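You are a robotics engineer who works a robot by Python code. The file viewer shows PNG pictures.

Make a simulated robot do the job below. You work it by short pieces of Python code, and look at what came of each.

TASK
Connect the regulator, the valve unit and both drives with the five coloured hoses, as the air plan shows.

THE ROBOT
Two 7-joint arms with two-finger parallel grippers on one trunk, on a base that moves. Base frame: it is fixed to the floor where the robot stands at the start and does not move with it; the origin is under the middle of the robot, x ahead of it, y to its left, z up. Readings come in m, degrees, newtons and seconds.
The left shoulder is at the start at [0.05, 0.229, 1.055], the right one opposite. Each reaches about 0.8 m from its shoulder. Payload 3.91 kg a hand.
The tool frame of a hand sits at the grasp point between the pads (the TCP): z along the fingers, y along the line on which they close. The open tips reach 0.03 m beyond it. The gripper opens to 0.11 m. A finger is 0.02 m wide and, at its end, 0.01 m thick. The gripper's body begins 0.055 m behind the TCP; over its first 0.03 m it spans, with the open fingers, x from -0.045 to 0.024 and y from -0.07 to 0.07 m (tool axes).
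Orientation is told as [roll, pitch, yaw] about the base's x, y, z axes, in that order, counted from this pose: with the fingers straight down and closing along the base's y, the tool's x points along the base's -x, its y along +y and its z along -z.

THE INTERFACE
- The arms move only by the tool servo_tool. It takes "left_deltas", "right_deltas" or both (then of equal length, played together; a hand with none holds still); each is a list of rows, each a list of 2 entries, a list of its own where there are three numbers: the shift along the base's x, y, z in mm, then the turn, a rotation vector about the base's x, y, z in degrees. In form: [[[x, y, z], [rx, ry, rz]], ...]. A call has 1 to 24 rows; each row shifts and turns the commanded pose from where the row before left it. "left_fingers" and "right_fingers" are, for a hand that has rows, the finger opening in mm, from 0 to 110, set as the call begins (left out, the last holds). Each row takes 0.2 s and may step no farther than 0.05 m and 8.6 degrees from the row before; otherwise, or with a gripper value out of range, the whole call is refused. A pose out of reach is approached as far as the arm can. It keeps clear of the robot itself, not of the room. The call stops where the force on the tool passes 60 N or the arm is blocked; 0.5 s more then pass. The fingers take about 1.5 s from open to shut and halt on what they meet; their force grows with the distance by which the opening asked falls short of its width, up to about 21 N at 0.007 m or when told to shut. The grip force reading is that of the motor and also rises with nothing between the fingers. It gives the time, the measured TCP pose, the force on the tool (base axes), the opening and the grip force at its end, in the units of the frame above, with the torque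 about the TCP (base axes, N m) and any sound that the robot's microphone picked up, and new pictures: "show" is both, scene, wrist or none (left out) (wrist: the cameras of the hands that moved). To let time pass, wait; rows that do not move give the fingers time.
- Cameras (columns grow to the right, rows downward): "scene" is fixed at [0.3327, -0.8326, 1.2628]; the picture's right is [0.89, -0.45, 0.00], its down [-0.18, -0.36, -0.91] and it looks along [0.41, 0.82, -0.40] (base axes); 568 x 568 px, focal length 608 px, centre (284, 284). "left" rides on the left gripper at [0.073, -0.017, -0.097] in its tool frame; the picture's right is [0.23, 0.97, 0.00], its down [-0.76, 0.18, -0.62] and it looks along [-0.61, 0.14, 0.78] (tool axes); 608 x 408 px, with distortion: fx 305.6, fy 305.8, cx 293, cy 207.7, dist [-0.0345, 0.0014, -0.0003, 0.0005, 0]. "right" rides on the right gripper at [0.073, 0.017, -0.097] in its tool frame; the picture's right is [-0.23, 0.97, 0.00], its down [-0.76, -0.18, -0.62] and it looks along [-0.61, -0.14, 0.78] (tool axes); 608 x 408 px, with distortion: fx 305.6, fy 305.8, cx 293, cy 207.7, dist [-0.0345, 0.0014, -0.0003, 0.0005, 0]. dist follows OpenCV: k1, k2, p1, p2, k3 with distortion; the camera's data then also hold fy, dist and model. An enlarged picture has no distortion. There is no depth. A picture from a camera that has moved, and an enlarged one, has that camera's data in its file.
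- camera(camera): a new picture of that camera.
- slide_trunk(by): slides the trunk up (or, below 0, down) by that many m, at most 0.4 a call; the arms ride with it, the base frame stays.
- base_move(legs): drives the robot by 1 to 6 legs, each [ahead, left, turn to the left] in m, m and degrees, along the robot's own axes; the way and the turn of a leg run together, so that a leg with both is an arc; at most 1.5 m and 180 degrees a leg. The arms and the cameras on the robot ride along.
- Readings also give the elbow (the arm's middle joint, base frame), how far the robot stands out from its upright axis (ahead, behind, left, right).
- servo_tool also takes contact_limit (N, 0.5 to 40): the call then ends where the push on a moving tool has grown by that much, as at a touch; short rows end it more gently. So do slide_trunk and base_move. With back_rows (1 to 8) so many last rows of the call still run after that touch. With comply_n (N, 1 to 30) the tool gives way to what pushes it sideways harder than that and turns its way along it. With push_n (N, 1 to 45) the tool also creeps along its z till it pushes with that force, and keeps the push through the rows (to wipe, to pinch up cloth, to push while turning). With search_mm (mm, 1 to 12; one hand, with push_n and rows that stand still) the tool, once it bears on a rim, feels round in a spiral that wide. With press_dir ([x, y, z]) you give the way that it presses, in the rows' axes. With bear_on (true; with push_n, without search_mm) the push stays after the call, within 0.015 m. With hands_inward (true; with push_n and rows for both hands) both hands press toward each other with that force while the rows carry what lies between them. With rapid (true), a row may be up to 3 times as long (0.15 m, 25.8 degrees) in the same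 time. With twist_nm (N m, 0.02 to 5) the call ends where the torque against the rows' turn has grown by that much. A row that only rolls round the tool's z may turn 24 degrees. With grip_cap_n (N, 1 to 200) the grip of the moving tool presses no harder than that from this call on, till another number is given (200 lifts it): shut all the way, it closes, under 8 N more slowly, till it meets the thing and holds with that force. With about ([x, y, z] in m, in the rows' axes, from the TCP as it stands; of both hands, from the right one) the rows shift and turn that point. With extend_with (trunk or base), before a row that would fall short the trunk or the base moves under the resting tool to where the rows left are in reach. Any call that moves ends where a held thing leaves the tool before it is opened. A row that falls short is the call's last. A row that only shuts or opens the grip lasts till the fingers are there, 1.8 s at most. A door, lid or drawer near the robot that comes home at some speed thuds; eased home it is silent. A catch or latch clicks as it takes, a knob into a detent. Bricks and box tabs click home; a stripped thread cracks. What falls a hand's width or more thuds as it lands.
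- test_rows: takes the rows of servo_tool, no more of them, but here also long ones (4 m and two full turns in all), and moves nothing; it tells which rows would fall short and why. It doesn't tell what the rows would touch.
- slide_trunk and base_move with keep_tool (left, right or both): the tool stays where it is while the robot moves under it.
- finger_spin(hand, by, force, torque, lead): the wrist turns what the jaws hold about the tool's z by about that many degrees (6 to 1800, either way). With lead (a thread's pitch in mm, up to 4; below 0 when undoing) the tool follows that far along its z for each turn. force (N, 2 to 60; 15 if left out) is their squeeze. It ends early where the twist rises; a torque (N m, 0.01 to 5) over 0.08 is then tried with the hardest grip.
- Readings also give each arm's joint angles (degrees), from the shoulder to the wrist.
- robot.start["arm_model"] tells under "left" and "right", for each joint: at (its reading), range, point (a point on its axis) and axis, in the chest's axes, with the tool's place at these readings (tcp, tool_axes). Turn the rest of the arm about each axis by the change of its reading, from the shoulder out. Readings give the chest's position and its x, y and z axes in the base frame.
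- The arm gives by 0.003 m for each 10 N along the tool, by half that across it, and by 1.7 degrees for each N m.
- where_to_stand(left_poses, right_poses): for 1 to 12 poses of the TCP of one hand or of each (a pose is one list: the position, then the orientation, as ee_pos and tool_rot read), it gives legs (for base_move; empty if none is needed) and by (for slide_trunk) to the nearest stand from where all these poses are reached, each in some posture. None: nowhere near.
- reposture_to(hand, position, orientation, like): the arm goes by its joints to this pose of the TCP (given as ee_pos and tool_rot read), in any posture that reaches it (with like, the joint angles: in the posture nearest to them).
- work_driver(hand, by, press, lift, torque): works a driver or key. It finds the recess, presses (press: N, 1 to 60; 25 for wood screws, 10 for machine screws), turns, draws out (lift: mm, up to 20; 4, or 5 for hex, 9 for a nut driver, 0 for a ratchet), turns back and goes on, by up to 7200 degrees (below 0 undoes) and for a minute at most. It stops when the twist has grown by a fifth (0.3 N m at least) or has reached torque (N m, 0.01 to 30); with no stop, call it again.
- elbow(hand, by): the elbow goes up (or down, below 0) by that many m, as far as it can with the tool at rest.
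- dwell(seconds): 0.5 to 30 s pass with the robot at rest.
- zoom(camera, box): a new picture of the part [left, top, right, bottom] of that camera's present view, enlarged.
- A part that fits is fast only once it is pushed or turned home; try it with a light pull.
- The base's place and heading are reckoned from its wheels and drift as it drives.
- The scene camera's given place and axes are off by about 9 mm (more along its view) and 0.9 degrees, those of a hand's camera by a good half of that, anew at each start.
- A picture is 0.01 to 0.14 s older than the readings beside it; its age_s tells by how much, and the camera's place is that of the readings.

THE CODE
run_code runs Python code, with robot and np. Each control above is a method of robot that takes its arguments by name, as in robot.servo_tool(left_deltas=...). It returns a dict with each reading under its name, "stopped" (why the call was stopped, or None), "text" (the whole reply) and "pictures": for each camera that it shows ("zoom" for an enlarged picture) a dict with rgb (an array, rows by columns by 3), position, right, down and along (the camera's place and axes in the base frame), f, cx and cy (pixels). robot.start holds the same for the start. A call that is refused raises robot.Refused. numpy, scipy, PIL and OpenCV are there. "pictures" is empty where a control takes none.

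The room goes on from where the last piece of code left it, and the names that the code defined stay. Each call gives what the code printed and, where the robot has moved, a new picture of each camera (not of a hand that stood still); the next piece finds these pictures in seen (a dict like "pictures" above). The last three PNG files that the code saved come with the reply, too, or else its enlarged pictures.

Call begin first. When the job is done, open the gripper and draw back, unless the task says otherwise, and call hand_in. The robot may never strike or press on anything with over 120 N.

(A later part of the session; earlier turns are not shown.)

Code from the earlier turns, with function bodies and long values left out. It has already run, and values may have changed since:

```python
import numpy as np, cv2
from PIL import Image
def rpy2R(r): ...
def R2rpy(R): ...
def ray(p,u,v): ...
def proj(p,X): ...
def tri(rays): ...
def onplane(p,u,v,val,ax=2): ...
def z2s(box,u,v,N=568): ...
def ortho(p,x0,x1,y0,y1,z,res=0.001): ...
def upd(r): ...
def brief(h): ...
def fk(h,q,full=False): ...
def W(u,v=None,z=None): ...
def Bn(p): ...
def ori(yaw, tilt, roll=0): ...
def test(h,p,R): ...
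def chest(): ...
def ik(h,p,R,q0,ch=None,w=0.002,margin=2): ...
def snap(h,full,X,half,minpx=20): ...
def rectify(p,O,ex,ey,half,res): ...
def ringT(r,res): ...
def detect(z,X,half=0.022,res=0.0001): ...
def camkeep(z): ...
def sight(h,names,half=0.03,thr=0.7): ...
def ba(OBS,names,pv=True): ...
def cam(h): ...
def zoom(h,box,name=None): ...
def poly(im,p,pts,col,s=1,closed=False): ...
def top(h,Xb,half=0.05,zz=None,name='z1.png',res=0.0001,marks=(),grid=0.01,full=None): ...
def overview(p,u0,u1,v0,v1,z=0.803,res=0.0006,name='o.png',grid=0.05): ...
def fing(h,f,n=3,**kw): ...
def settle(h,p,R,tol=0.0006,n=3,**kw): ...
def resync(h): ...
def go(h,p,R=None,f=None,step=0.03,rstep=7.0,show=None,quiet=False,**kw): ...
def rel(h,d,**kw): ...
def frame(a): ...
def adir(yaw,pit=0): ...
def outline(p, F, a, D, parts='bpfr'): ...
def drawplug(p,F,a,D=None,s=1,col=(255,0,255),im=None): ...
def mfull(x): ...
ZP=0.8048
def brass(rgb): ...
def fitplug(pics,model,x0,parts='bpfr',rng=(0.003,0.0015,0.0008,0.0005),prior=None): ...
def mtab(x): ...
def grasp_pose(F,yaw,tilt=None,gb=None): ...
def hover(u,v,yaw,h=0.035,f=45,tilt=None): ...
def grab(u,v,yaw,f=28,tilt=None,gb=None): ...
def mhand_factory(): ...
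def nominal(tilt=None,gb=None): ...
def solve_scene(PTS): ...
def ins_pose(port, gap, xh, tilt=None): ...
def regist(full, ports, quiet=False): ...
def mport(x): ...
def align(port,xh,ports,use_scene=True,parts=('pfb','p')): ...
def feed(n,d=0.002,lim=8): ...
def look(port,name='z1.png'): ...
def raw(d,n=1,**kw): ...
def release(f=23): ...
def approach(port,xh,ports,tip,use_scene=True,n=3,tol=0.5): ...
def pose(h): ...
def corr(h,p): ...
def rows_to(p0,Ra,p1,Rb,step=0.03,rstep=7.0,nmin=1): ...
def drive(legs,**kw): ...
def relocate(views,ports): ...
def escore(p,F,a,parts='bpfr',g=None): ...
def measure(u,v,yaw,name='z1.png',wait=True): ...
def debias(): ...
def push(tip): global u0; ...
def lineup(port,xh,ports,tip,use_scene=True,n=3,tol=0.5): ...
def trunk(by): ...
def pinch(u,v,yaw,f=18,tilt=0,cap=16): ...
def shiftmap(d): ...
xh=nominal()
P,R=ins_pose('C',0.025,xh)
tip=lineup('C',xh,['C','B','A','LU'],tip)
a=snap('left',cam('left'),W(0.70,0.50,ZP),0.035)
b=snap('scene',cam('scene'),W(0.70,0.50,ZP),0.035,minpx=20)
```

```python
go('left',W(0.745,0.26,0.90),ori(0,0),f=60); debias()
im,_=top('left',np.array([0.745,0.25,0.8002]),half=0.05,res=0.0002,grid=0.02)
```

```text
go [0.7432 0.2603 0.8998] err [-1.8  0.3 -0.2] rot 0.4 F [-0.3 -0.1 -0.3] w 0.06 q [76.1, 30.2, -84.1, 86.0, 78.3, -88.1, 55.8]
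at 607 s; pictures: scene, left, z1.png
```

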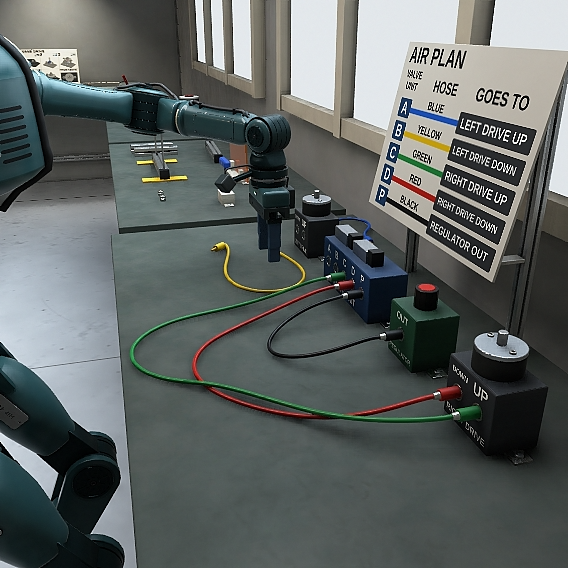

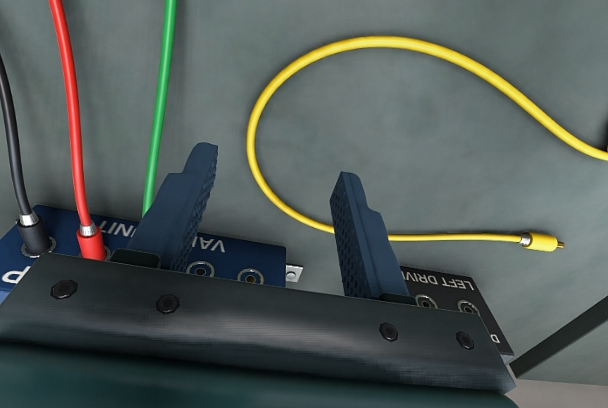

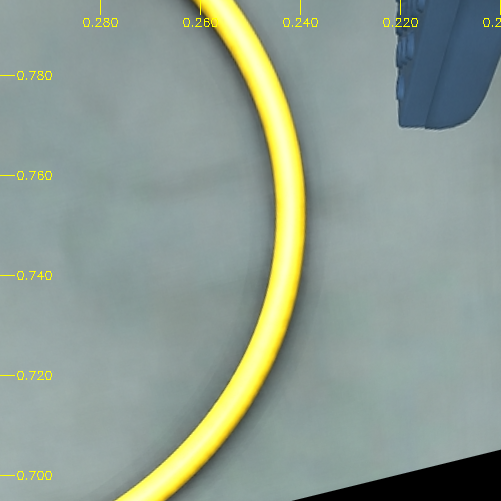

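```python
pinch(0.75,0.2422,0)
ims=[]
for u,v,z,y in[(0.74,0.245,0.842,0),(0.66,0.26,0.842,-20),(0.58,0.285,0.842,-42),(0.535,0.31,0.842,-58)]:
    go('left',W(u,v,z),ori(y,0),step=0.008,rstep=3)
upd(robot.dwell(seconds=0.5))
zoom('scene',[110,180,330,340],'z1.png');
```

```text
STOPPED stopped in row 8 (left hand): the force on the tool changed by as much as was asked; the commanded pose now lies on the row's line, as far along as the tool got
go [0.7494 0.2422 0.8312] err [-0.6 -0.   2.4] rot 0.2 F [-1.2  1.1  0.5] w 0.0183 q [70.4, 24.8, -87.4, 77.7, 73.8, -80.8, 53.9]
left pos [0.7801 0.0863 0.8312] rot [-0.1, 0.1, -11.4] F [-0.1, 0.6, 0.4] T [0.0, 0.02, 0.0] w 0.0046 g 19.3 q [70.3, 24.8, -87.4, 77.7, 73.8, -80.8, 53.9] stop None
go [0.7413 0.244  0.84  ] err [ 1.3 -1.  -2. ] rot 0.1 F [-0.1 -1.2  0.9] w 0.0046 q [70.9, 26.7, -87.0, 81.7, 73.9, -82.0, 55.8]
go [0.6595 0.2608 0.8402] err [-0.5  0.8 -1.8] rot 0.3 F [ 0.2 -0.4  0.3] w 0.0046 q [69.0, 36.8, -89.4, 103.6, 70.6, -82.2, 48.0]
go [0.5802 0.2853 0.8396] err [ 0.2  0.3 -2.4] rot 0.3 F [0.2 0.6 0. ] w 0.0046 q [67.9, 46.7, -94.2, 121.6, 66.2, -80.9, 35.5]
go [0.5351 0.3097 0.841 ] err [ 0.1 -0.3 -1. ] rot 0.3 F [ 0.   0.3 -0.3] w 0.0046 q [68.9, 54.2, -99.1, 131.3, 63.2, -78.9, 22.9]
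at 623 s; pictures: scene, left, z1.png
```

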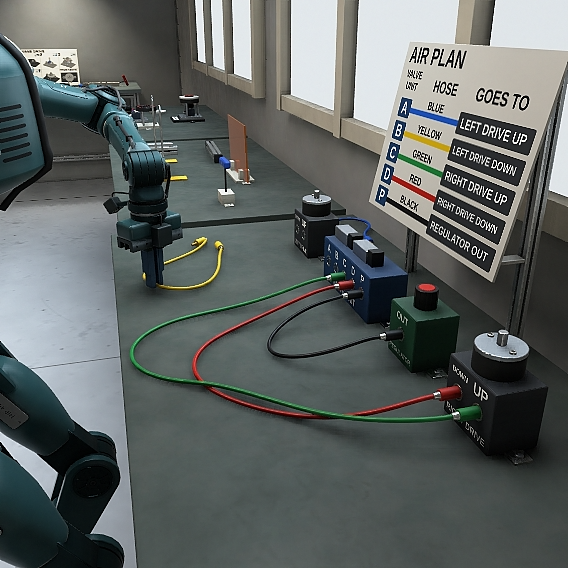

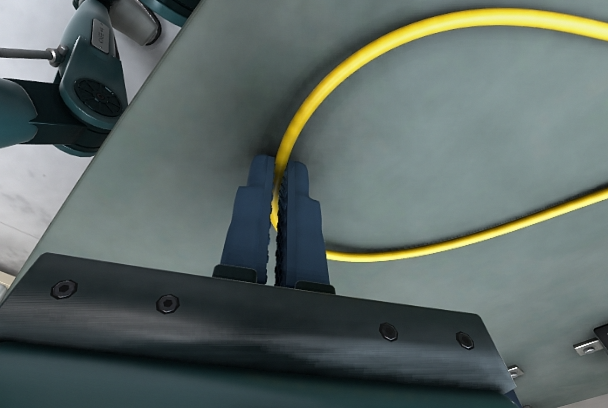

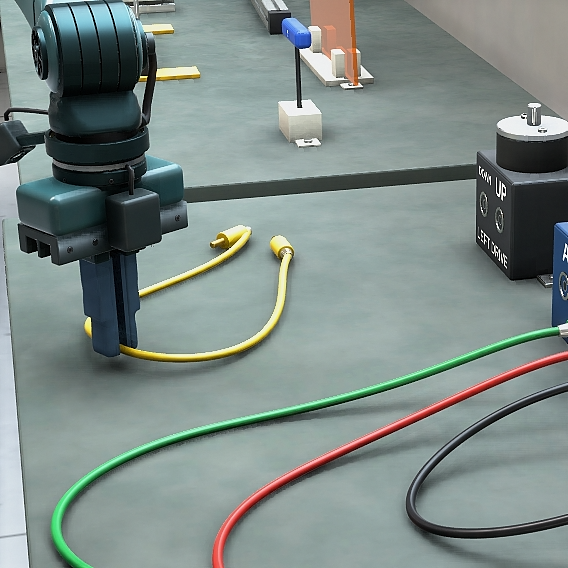

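```python
go('left',W(0.535,0.31,0.835),ori(-58,0),step=0.003,contact_limit=4)
fing('left',22,n=4,grip_cap_n=200)
go('left',W(0.545,0.32,0.90),ori(-58,0),step=0.015)
go('left',W(0.66,0.50,0.93),ori(20,0),f=110); debias()
_=overview(cam('left'),0.54,0.78,0.38,0.66,z=ZP,res=0.0003,grid=0.02)
```

```text
go [0.5359 0.3093 0.8325] err [ 0.9 -0.7 -2.5] rot 0.4 F [-0.3  0.7 -0.4] w 0.0046 q [68.0, 53.8, -99.5, 130.4, 62.1, -78.2, 22.9]
go [0.5442 0.3214 0.8989] err [-0.8  1.4 -1.1] rot 0.6 F [-0.8  0.4  0.4] w 0.0218 q [75.1, 57.9, -93.1, 134.8, 73.0, -84.1, 20.3]
go [0.6601 0.5001 0.9272] err [ 0.1  0.1 -2.8] rot 0.1 F [1.4 0.3 0.4] w 0.1095 q [77.6, 72.3, -85.0, 105.5, 84.4, -84.5, 53.3]
at 630 s; pictures: scene, left, o.png
```

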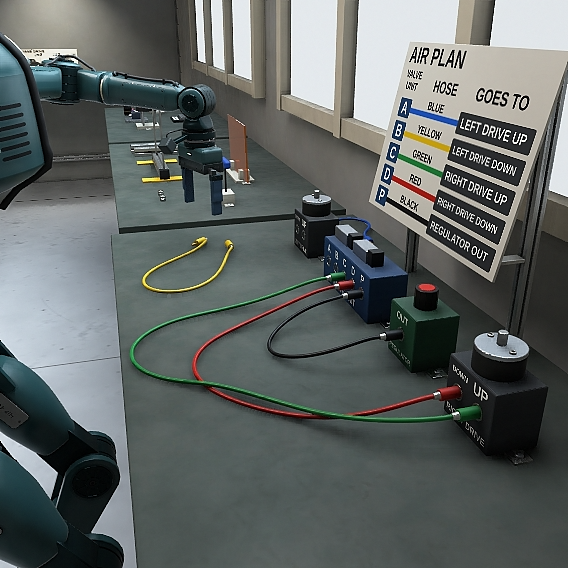

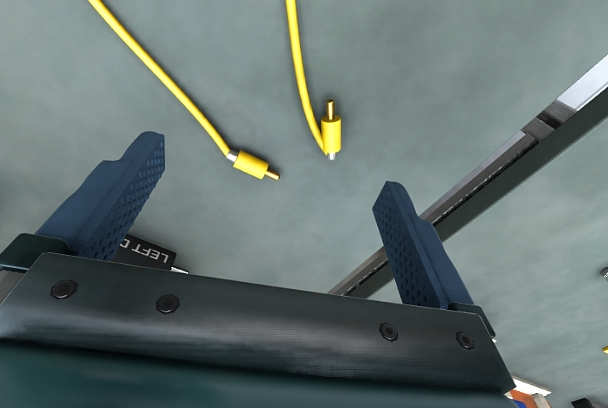

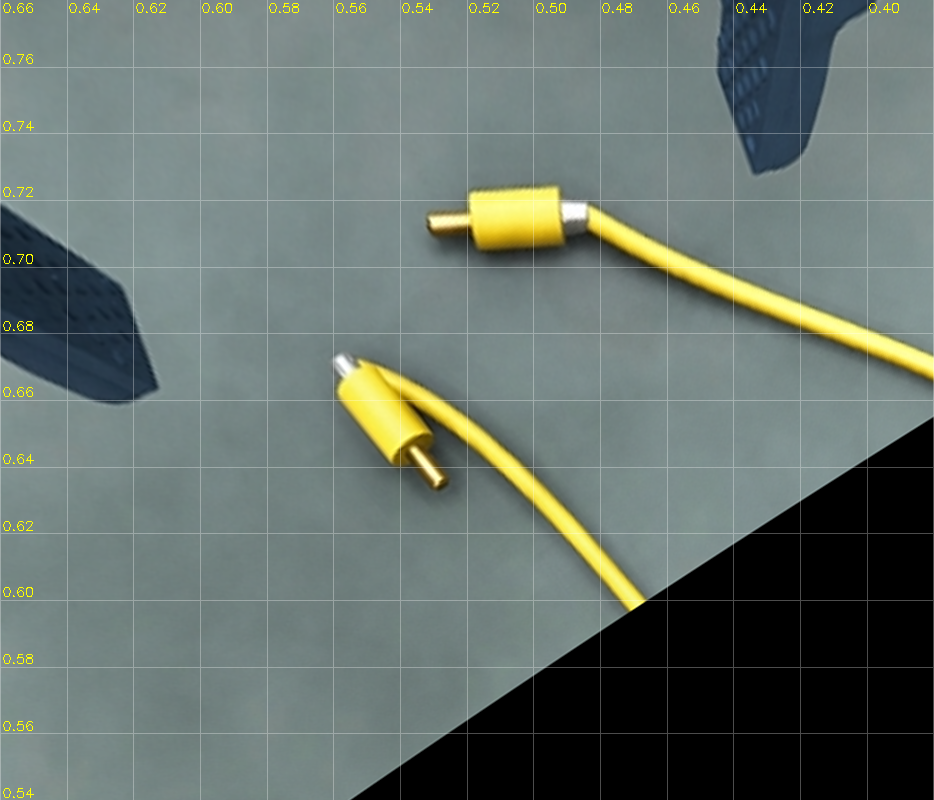

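```python
pinch(0.6275,0.4975,43,f=16)
go('left',W(0.6275,0.4975,0.895),ori(43,0),step=0.006)
upd(robot.dwell(seconds=2))
b=snap('scene',cam('scene'),W(0.65,0.53,0.845),0.06,minpx=20); Image.fromarray(b['rgb']).save('z1.png')
```

```text
go [0.6273 0.4977 0.83  ] err [-0.2  0.2  1.2] rot 0.2 F [0.7 0.4 2.8] w 0.0155 q [65.3, 72.6, -89.3, 106.4, 75.7, -70.5, 79.5]
left pos [0.7105 0.3598 0.8297] rot [0.0, -0.1, 31.6] F [0.2, 1.0, 3.2] T [-0.03, 0.04, -0.02] w 0.0049 g 21.5 q [65.2, 72.5, -89.3, 106.4, 75.8, -70.3, 79.5] stop None
go [0.6279 0.498  0.8943] err [ 0.4  0.5 -0.7] rot 0.1 F [0.2 0.1 0. ] w 0.0049 q [73.9, 76.3, -88.1, 111.4, 81.2, -78.6, 79.1]
at 641 s; pictures: scene, left, z1.png
```

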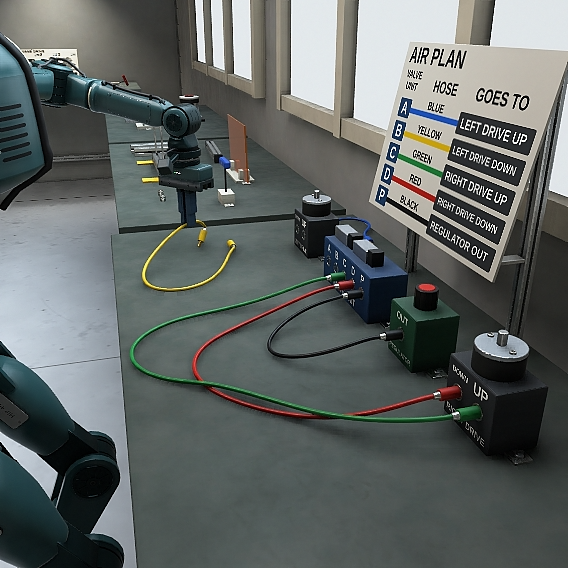

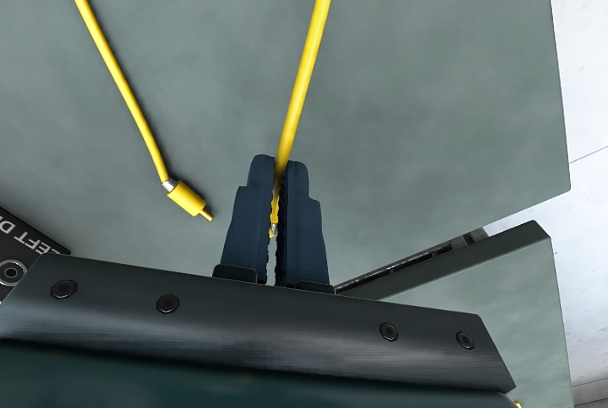

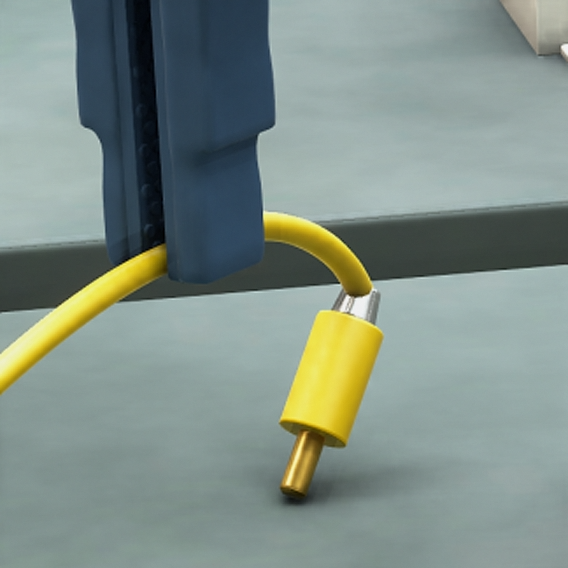

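```python
go('left',W(0.6275,0.4975,0.92),ori(43,0),step=0.006)
h0=np.array([0.64,0.55]); hd=np.array([np.cos(np.radians(62)),np.sin(np.radians(62))]); R=ori(62,0)
go('left',W(*h0,0.92),R,step=0.006,rstep=2)
upd(robot.dwell(seconds=3)); ims=[]; scn=cam('scene')
ims.append(snap('scene',scn,W(0.65,0.56,0.845),0.07,minpx=20)['rgb'])
for s,z in[(0,0.897),(0.02,0.892),(0.038,0.882),(0.052,0.868),(0.065,0.85),(0.075,0.836)]:
    go('left',W(*(h0-s*hd),z),R,step=0.003,quiet=True)
    if s in(0.038,0.075): ims.append(snap('scene',scn,W(0.65,0.56,0.845),0.07,minpx=20)['rgb'])
Image.fromarray(np.hstack(ims)).save('z1.png')
```

```text
go [0.628  0.4998 0.9192] err [ 0.5  2.3 -0.8] rot 0.1 F [-0.2  0.2 -0.4] w 0.0049 q [76.0, 77.2, -86.0, 112.5, 83.3, -82.2, 78.8]
go [0.6409 0.5507 0.9198] err [ 0.9  0.7 -0.2] rot 0.3 F [-0.1 -0.1  0.1] w 0.0049 q [75.1, 79.3, -84.4, 104.4, 84.8, -82.0, 87.5]
at 661 s; pictures: scene, left, z1.png
```

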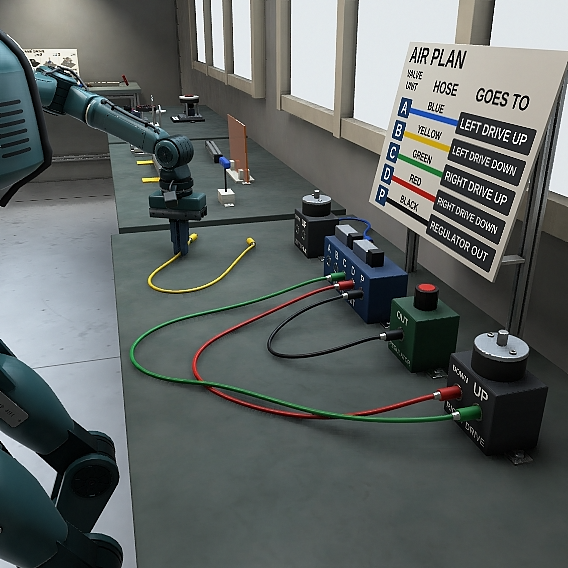

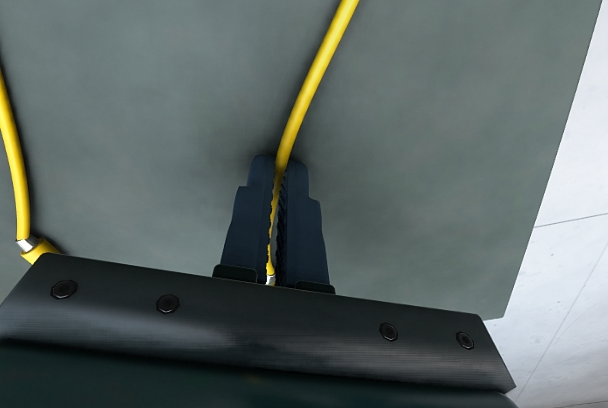

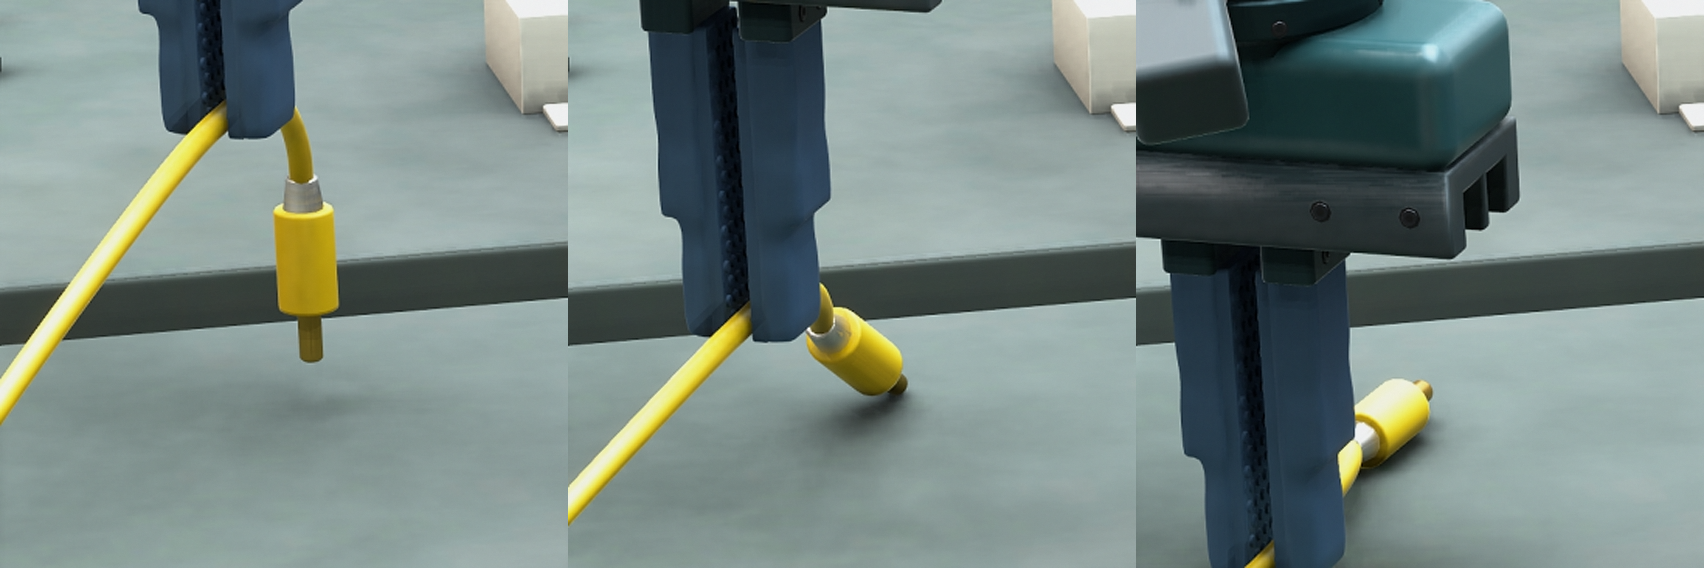

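```python
rel('left',[0,0,-0.002],step=0.002,contact_limit=4)
fing('left',20,n=4,grip_cap_n=200)
rel('left',[0,0,0.06],step=0.015)
go('left',W(0.69,0.52,0.95),ori(20,0),f=110); debias()
_=overview(cam('left'),0.58,0.86,0.38,0.68,z=ZP,res=0.0003,grid=0.02)
```

```text
go [0.6065 0.4849 0.8327] err [ 1.7  1.1 -1.3] rot 0.4 F [-0.1  1.1  0.5] w 0.0049 q [63.7, 74.5, -89.4, 111.9, 73.3, -70.1, 102.5]
go [0.6046 0.4858 0.8944] err [-0.2  2.   0.4] rot 0.2 F [-0.   0.2  1.5] w 0.0197 q [70.1, 78.6, -84.5, 117.1, 80.3, -79.3, 101.3]
go [0.6912 0.5206 0.9486] err [ 1.2  0.6 -1.4] rot 0.3 F [ 0.5 -0.1  0.6] w 0.1098 q [78.5, 69.3, -81.1, 96.7, 86.0, -88.6, 47.1]
at 667 s; pictures: scene, left, o.png
```

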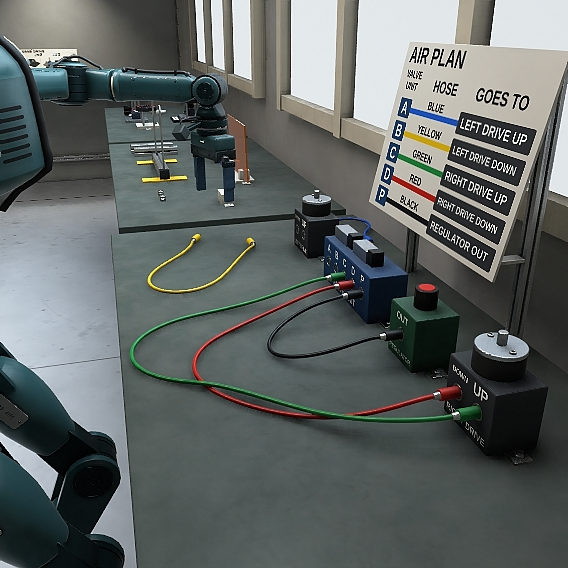

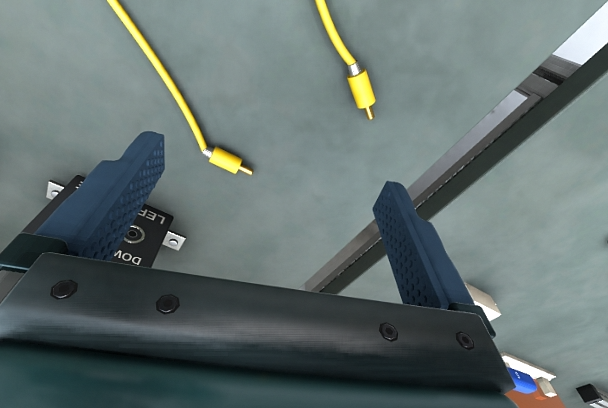

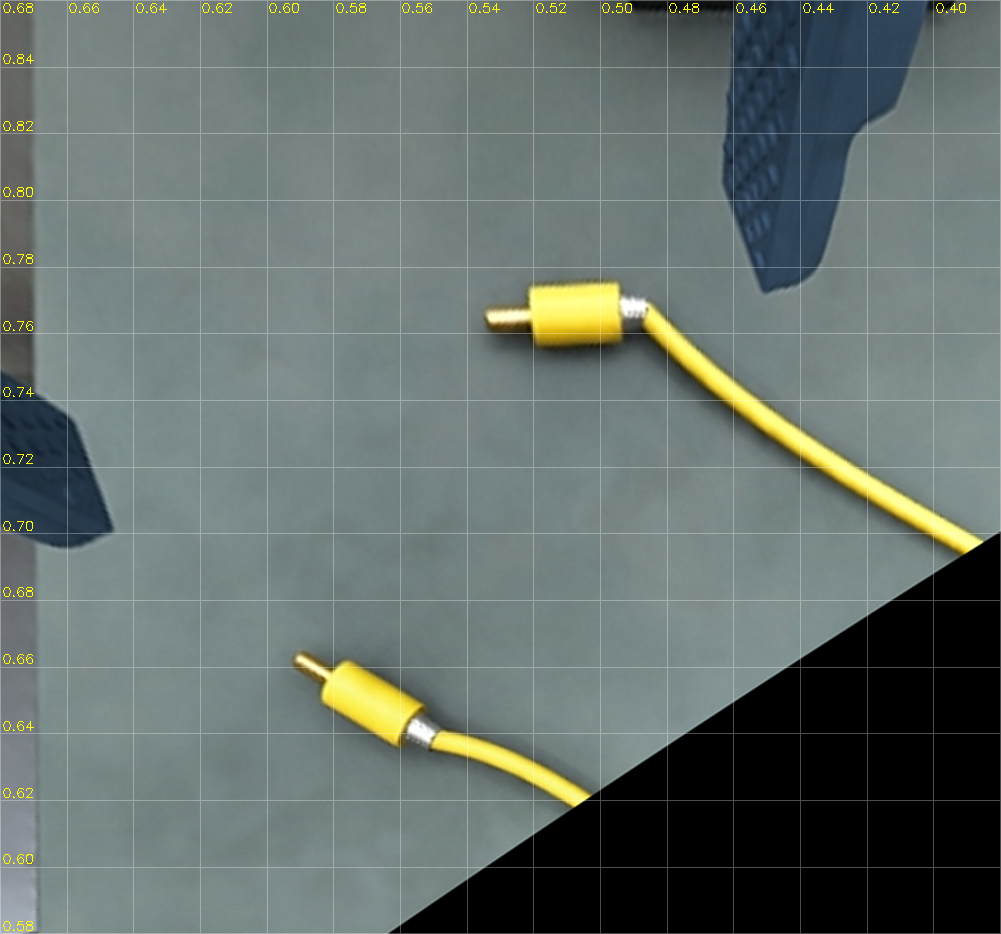

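```python
go('left',W(0.75,0.50,0.92),ori(92,15),f=45)
pl=hover(0.765,0.521,92)
```

```text
go [0.75   0.4999 0.9184] err [-0.  -0.1 -1.6] rot 0.3 F [ 0.  -0.6  0.1] w 0.0448 q [76.9, 52.7, -82.6, 84.5, 70.1, -94.7, 123.6]
go [0.7666 0.4984 0.8656] err [ 0.8  1.2 -1.5] rot 0.4 F [ 0.6 -0.8 -0.1] w 0.0448 q [71.9, 48.0, -83.6, 76.7, 67.2, -88.6, 122.0]
plug [765.9 520.5  93.3] score 10.4 0.067
at 671 s; pictures: scene, left, z1.png
```

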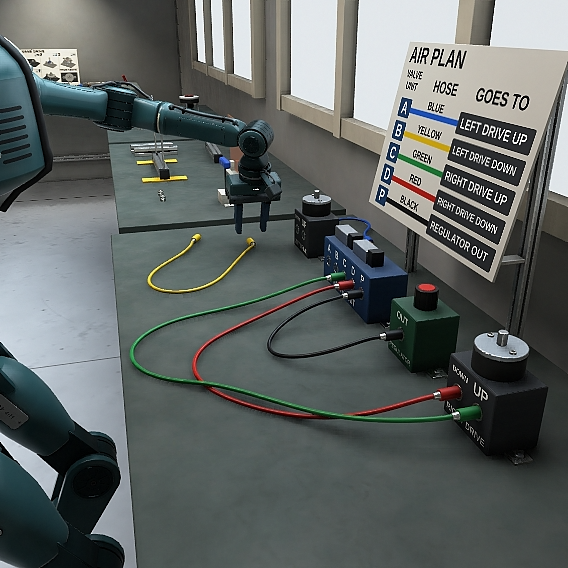

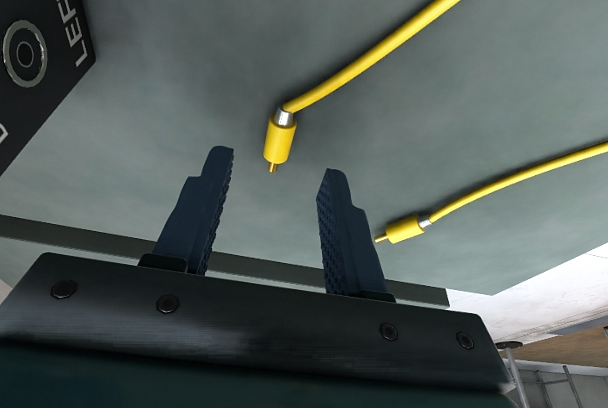

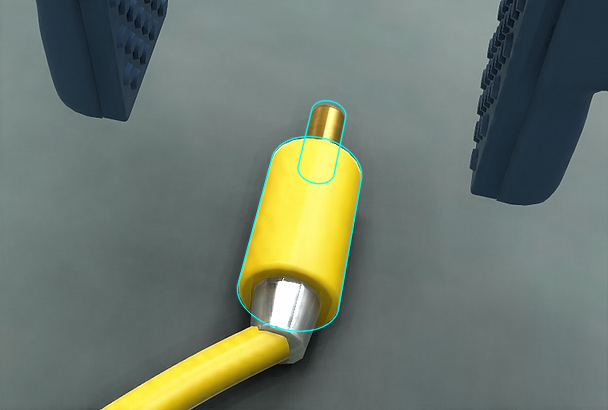

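```python
debias()
grab(*pl,f=26)
rel('left',[0,0,0.05],step=0.01)
xh=nominal()
for u,v,z,y in[(0.76,0.42,0.93,55),(0.775,0.32,0.935,22),(0.79,0.24,0.92,3)]:
    go('left',W(u,v,z),ori(y,15),step=0.012,rstep=4)
P,R=ins_pose('B',0.03,xh); go('left',P+[0,0,0.03],R,step=0.012)
debias()
go('left',P,R,step=0.008,contact_limit=5)
P,R=ins_pose('B',0.025,xh); go('left',P,R,step=0.008,contact_limit=5)
tip,xs,xn=align('B',xh,['B','A','LU','LD'],parts=('pf','p'))
```

```text
go [0.7654 0.4966 0.832 ] err [-1.8 -0.1 -0.1] rot 0.3 F [0.1 0.2 0.1] w 0.026 q [69.3, 46.1, -85.4, 73.4, 66.3, -83.9, 123.8]
left pos [0.846  0.3324 0.832 ] rot [-0.2, -14.8, 82.0] F [0.9, -0.3, -0.3] T [0.02, 0.0, -0.01] w 0.0136 g 21.2 q [69.3, 46.1, -85.4, 73.4, 66.3, -83.9, 123.8] stop None
go [0.7663 0.4969 0.8806] err [-0.9  0.2 -1.5] rot 0.3 F [-0.4 -0.2 -0.3] w 0.0136 q [73.1, 48.5, -82.9, 77.7, 67.8, -90.1, 123.6]
go [0.7599 0.4203 0.9296] err [-0.1  0.3 -0.4] rot 0.1 F [-0.6  0.2 -1.6] w 0.0136 q [80.0, 48.6, -85.5, 93.6, 68.3, -90.2, 100.5]
go [0.7745 0.3199 0.9351] err [-0.5 -0.1  0.1] rot 0.1 F [-0.6  0.4 -0.9] w 0.0136 q [79.5, 38.6, -85.2, 93.5, 67.1, -85.3, 77.5]
go [0.7881 0.2393 0.92  ] err [-1.9 -0.7 -0. ] rot 0.3 F [-0.3  0.  -0.2] w 0.0136 q [79.9, 27.5, -87.4, 86.3, 67.6, -80.4, 63.5]
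go [0.8062 0.2227 0.8992] err [-1.8  0.5 -0.4] rot 0.2 F [-0.2 -0.  -0.4] w 0.0136 q [78.2, 22.8, -87.8, 78.8, 67.0, -77.6, 58.7]
go [0.8079 0.2229 0.8705] err [-0.1  0.7  0.9] rot 0.3 F [-0.1  0.2  0. ] w 0.0136 q [76.5, 22.1, -90.1, 76.6, 66.0, -73.9, 58.7]
go [0.8123 0.2228 0.8708] err [-0.7  0.6  1.2] rot 0.3 F [ 0.3 -0.4  0.1] w 0.0136 q [76.4, 21.5, -90.0, 75.2, 66.2, -73.7, 57.8]
regist ['LU', 'LD'] [0.07 0.21 0.75] res 0.01
fit 0.063 tip-port mm [-11.69   0.45   1.14] yaw,pitch [ 0.4 -0.6] in hand [-15.7  -0.8  33.1  15.6  -0.1]
at 688 s; pictures: scene, left, z1.png
```

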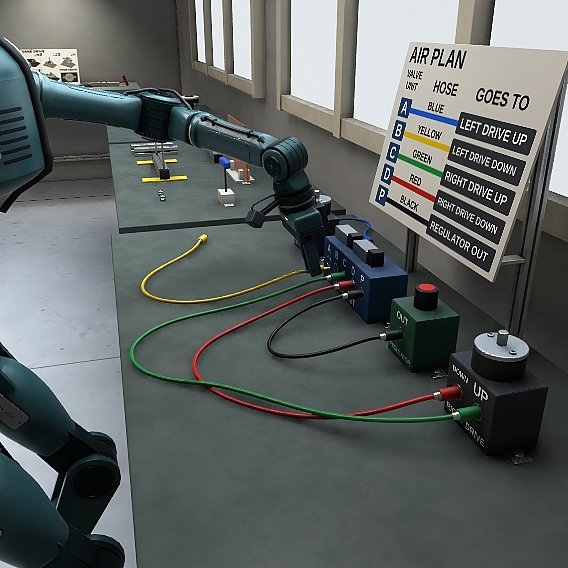

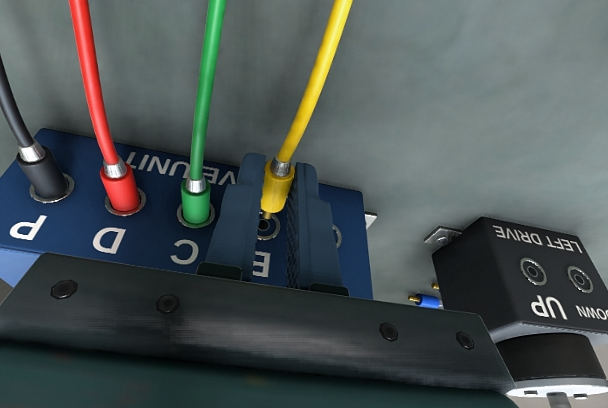

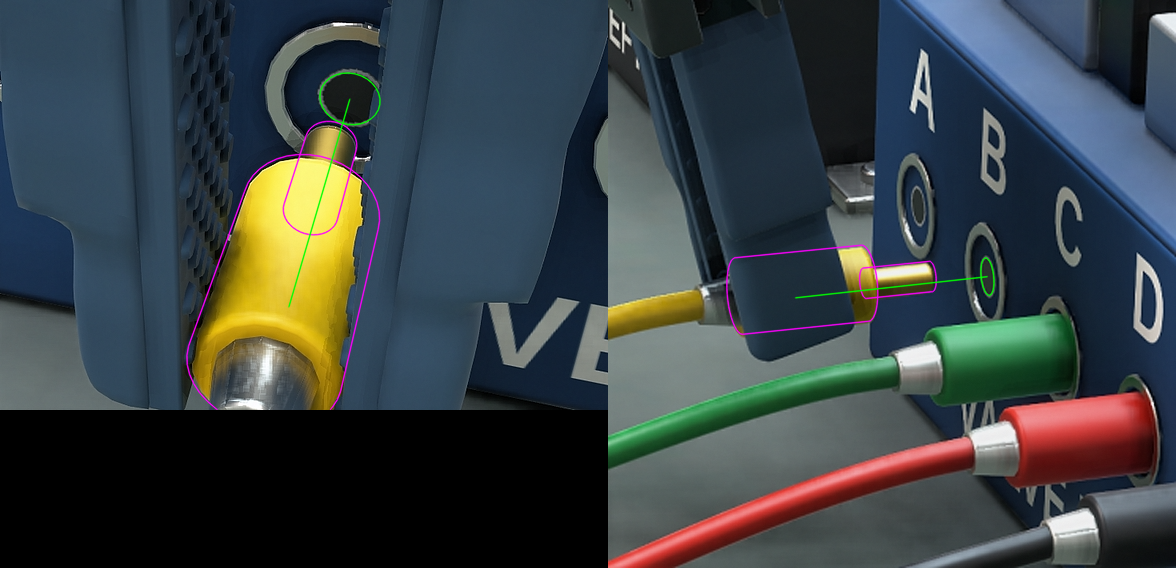

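```python
tip=lineup('B',xh,['B','A','LU','LD'],tip,tol=0.6)
if np.hypot(tip[1],tip[2])<0.85:
    ok=push(tip)
    if ok: release(22)
    look('B','z2.png')
```

```text
regist ['LU', 'LD'] [0.15 0.38 0.05] res 0.04
fit 0.15 tip-port mm [-11.93   0.49   0.02] yaw,pitch [1.3 1.8] in hand [-15.3  -1.4  32.8  13.2   0.8]
push -1.9:[0, 0, 0] 0.8:[-1, 0, 0] 2.3:[-2, -1, -1] 4.2:[-4, 0, 0] 6.2:[-3, -1, 1] 5.6:[-4, -1, -1] 8.9:[-7, -1, 1] 9.8:[-12, 1, 1] 9.7:[-15, 1, 2] 14.2:[-12, 0, 1]['heard: snap'] 14.5:[-13, 2, 1] 14.6:[-16, 1, 1]
pull 14.5:[-5, 0, 0] 14.4:[-2, 0, -1] 14.3:[2, -1, -1] 14.1:[4, -2, -1] 14.5:[-10, 1, 2] 14.3:[-2, -1, 0] HELD
go [0.7919 0.2227 0.9382] err [0.7 0.  0.5] rot 0.3 F [-0.1 -0.1  0.6] w 0.0218 q [81.7, 25.2, -86.6, 85.0, 69.5, -81.7, 61.0]
at 712 s; pictures: scene, left, z1.png, z2.png
```

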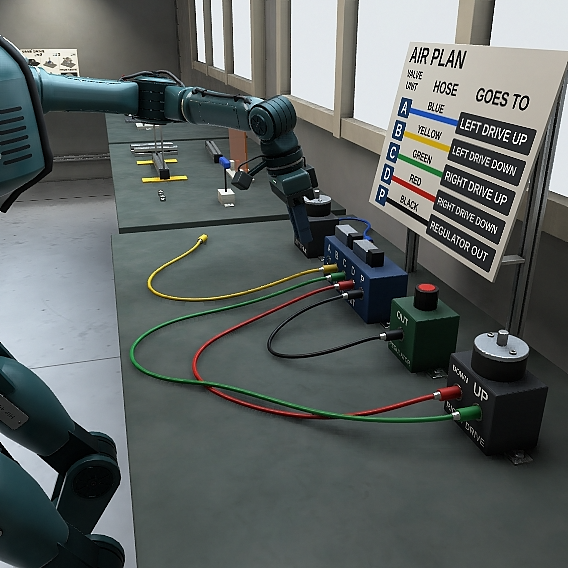

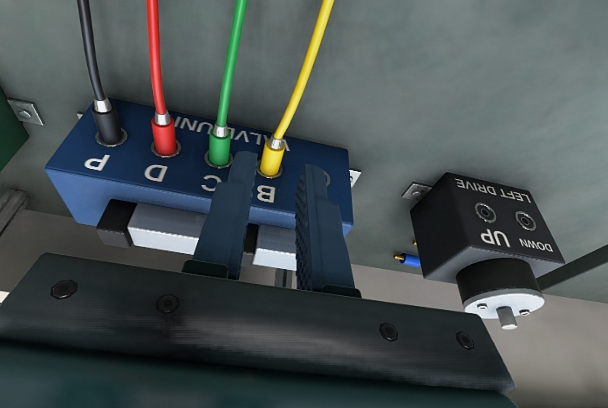

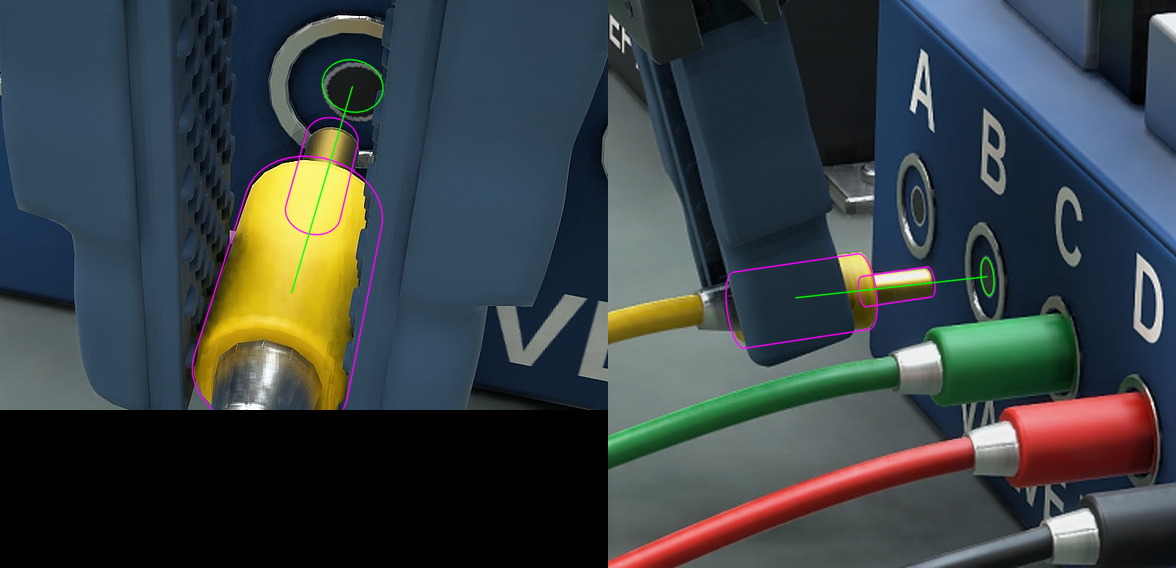

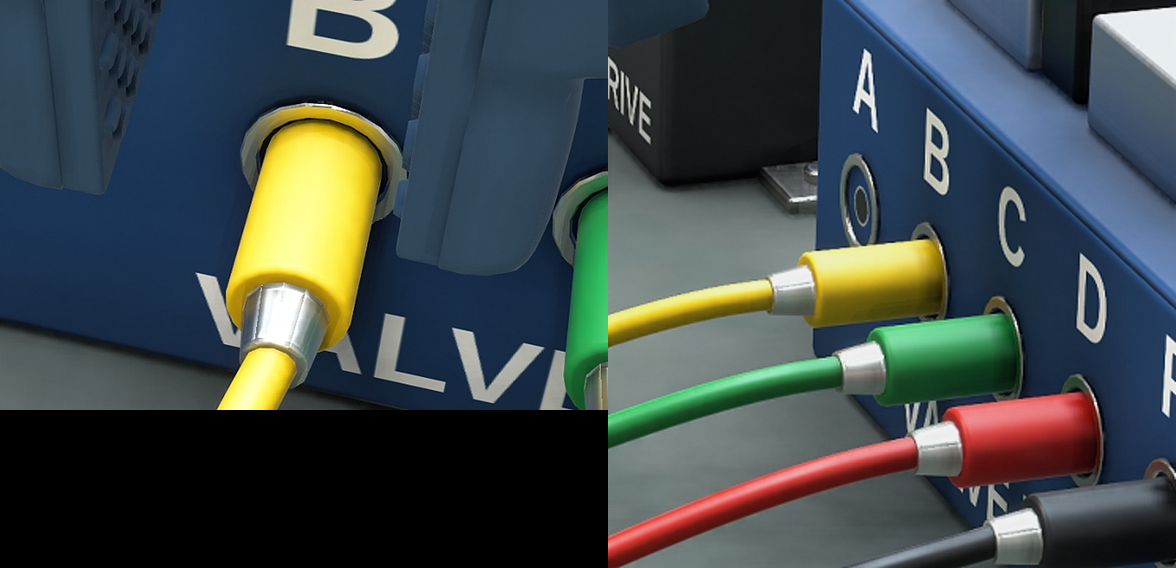

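```python
go('left',W(0.66,0.33,1.05),ori(0,25),f=110)
drive([[0,0.17,0]])
drive([[0.085,0,0]],contact_limit=15)
relocate([(0.78,0.42,0.93,0,20),(0.77,0.32,0.93,0,20),(0.76,0.50,0.94,-20,20)],['A','LU','LD'])
print(test('left',W(0.95,0.61,1.0),ori(0,25)))
```

```text
go [0.6582 0.3304 1.0488] err [-1.8  0.4 -1.2] rot 0.3 F [-0.2  0.8  0.3] w 0.1098 q [90.4, 57.0, -79.0, 129.7, 73.2, -90.8, 71.3]
base [0.2387 0.2925] -11.6 None chest z 1.1679
base [0.3206 0.2922] -11.8 None chest z 1.1689
{'A': [-4.3, -3.2], 'LU': [-2.2, -2.7], 'LD': [-1.6, -2.6]}
{'A': [-3.1, -0.9], 'LD': [-0.9, -0.5]}
{'A': [-6.0, -2.0], 'LU': [-3.5, -2.0], 'LD': [-2.9, -2.0]}
shift [2.57 2.32 0.06 0.08] rms 0.39
every row is in reach
at 727 s; pictures: scene, right, left, 1127_zoom.png, 1128_zoom.png, 1129_zoom.png
```

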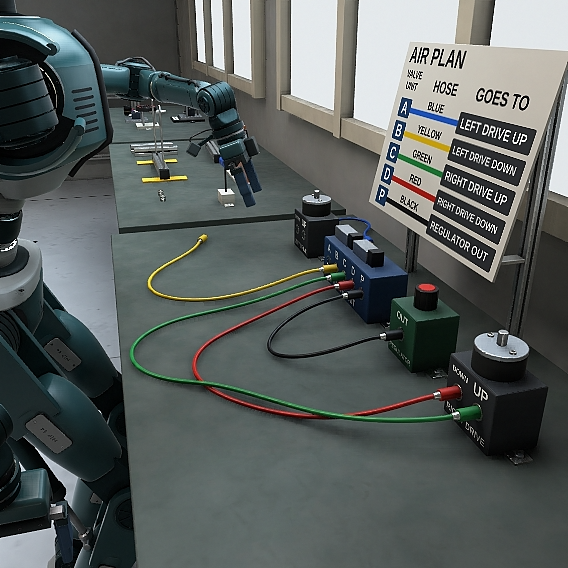

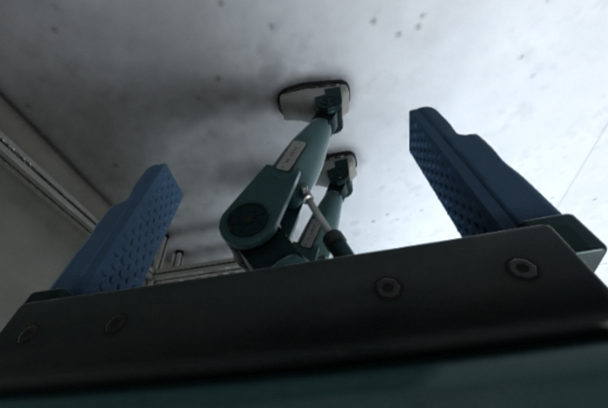

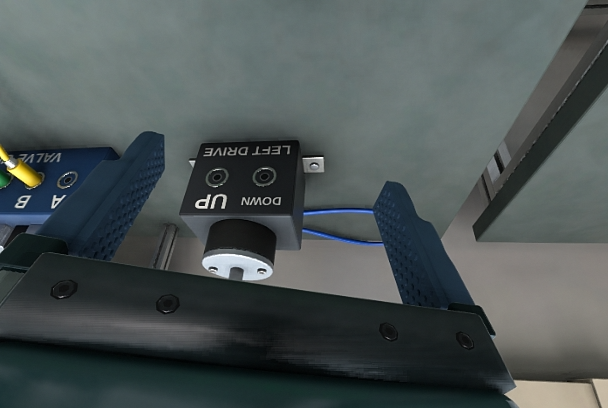

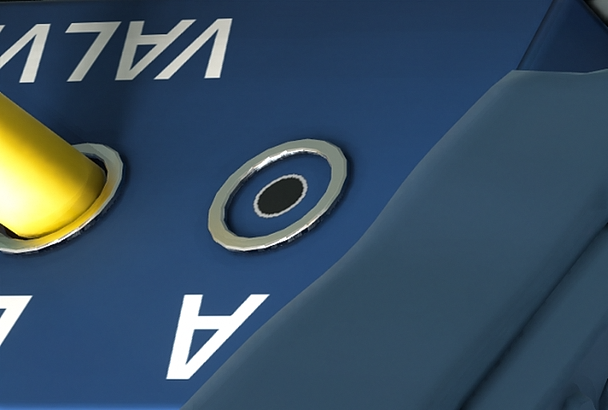

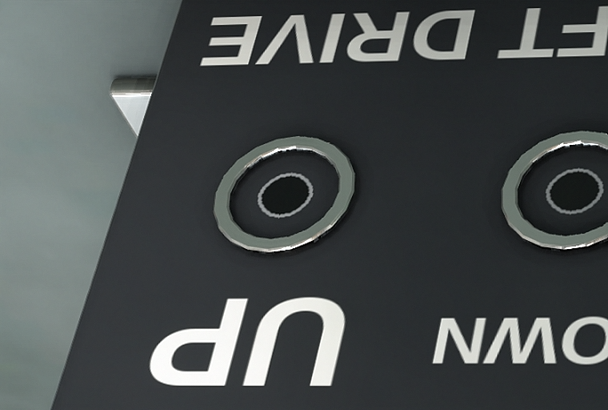

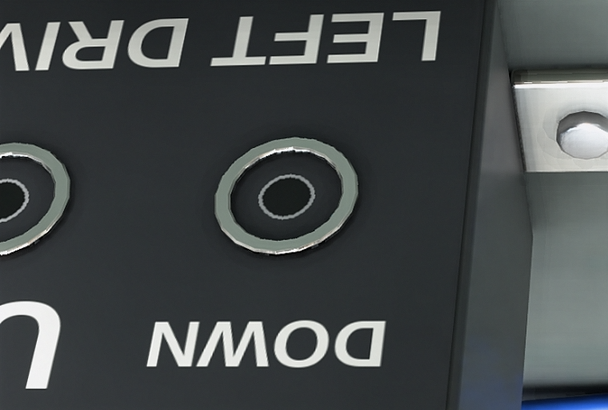

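```python
go('left',W(0.80,0.60,1.0),ori(0,25))
go('left',W(0.975,0.605,0.97),ori(0,25),step=0.02,contact_limit=8); debias()
_=overview(cam('left'),0.90,1.12,0.38,0.70,z=0.8003,res=0.0003,grid=0.02)
print(test('left',W(1.015,0.62,0.83),ori(0,25)))
```

```text
go [0.8013 0.5984 1.0016] err [ 1.3 -1.6  1.6] rot 0.1 F [ 0.5 -0.5  0.5] w 0.1098 q [82.0, 68.4, -80.8, 116.5, 69.4, -76.2, 49.8]
go [0.976  0.6042 0.9711] err [ 1.  -0.8  1.1] rot 0.2 F [0.7 0.8 0.4] w 0.1098 q [81.3, 41.3, -81.0, 67.4, 71.5, -68.1, 27.8]
every row is in reach
at 736 s; pictures: scene, left, o.png
```

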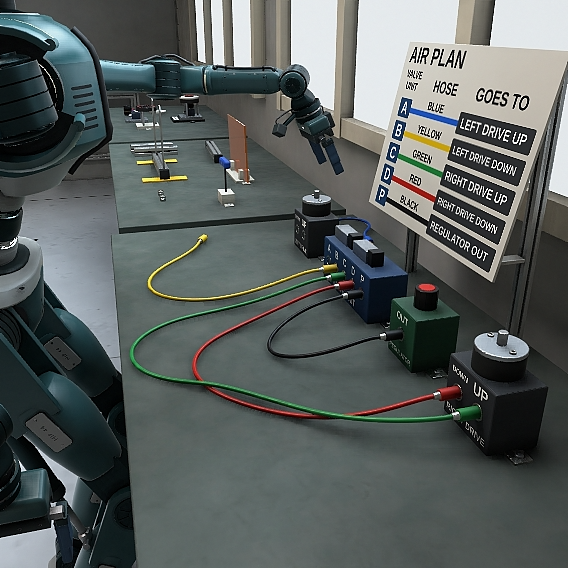

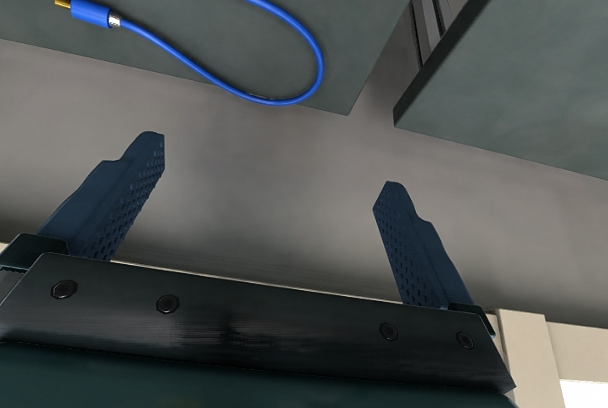

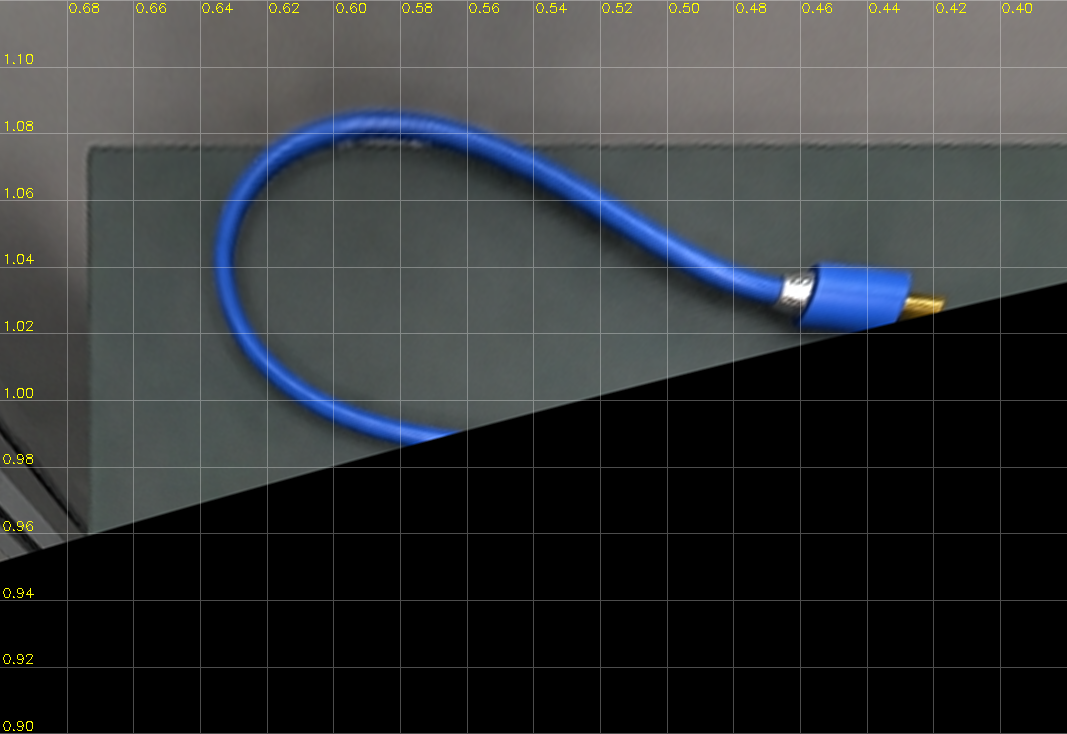

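```python
def pinch(u,v,yaw,f=18,tilt=0,cap=200):
    R=ori(yaw,tilt); C=W(u,v,0.7973)   # lowest finger corner goes here
    off=R@np.array([0.008*np.sign(tilt),0,0.0323]); P=C-off
    go('left',P+[0,0,0.03],R,f=f,step=0.015,contact_limit=8); debias()
    go('left',P+[0,0,0.007],R,step=0.006,contact_limit=4,quiet=True)
    go('left',P-[0,0,0.0012],R,step=0.001,contact_limit=3)
    fing('left',0,grip_cap_n=cap); brief('left'); resync('left')
print(test('left',W(1.036,0.633,0.829),ori(0,26)))
R=ori(0,26); print(Bn(W(1.038,0.633,0.7973)-R@np.array([0.008,0,0.0323])))
print(test('left',W(1.038,0.633,0.796)-R@np.array([0.008,0,0.0323]),R))
```

```text
left hand would fall short: row 4 (row 4: the arm is stretched; short by 0.007 m and 0.0 degrees; the last pose is in reach with the trunk moved by -0.05 m; with extend_with the robot looks for a place from which the rows are in reach)
[1.031  0.633  0.8298]
every row is in reach
at 736 s; pictures: scene
```

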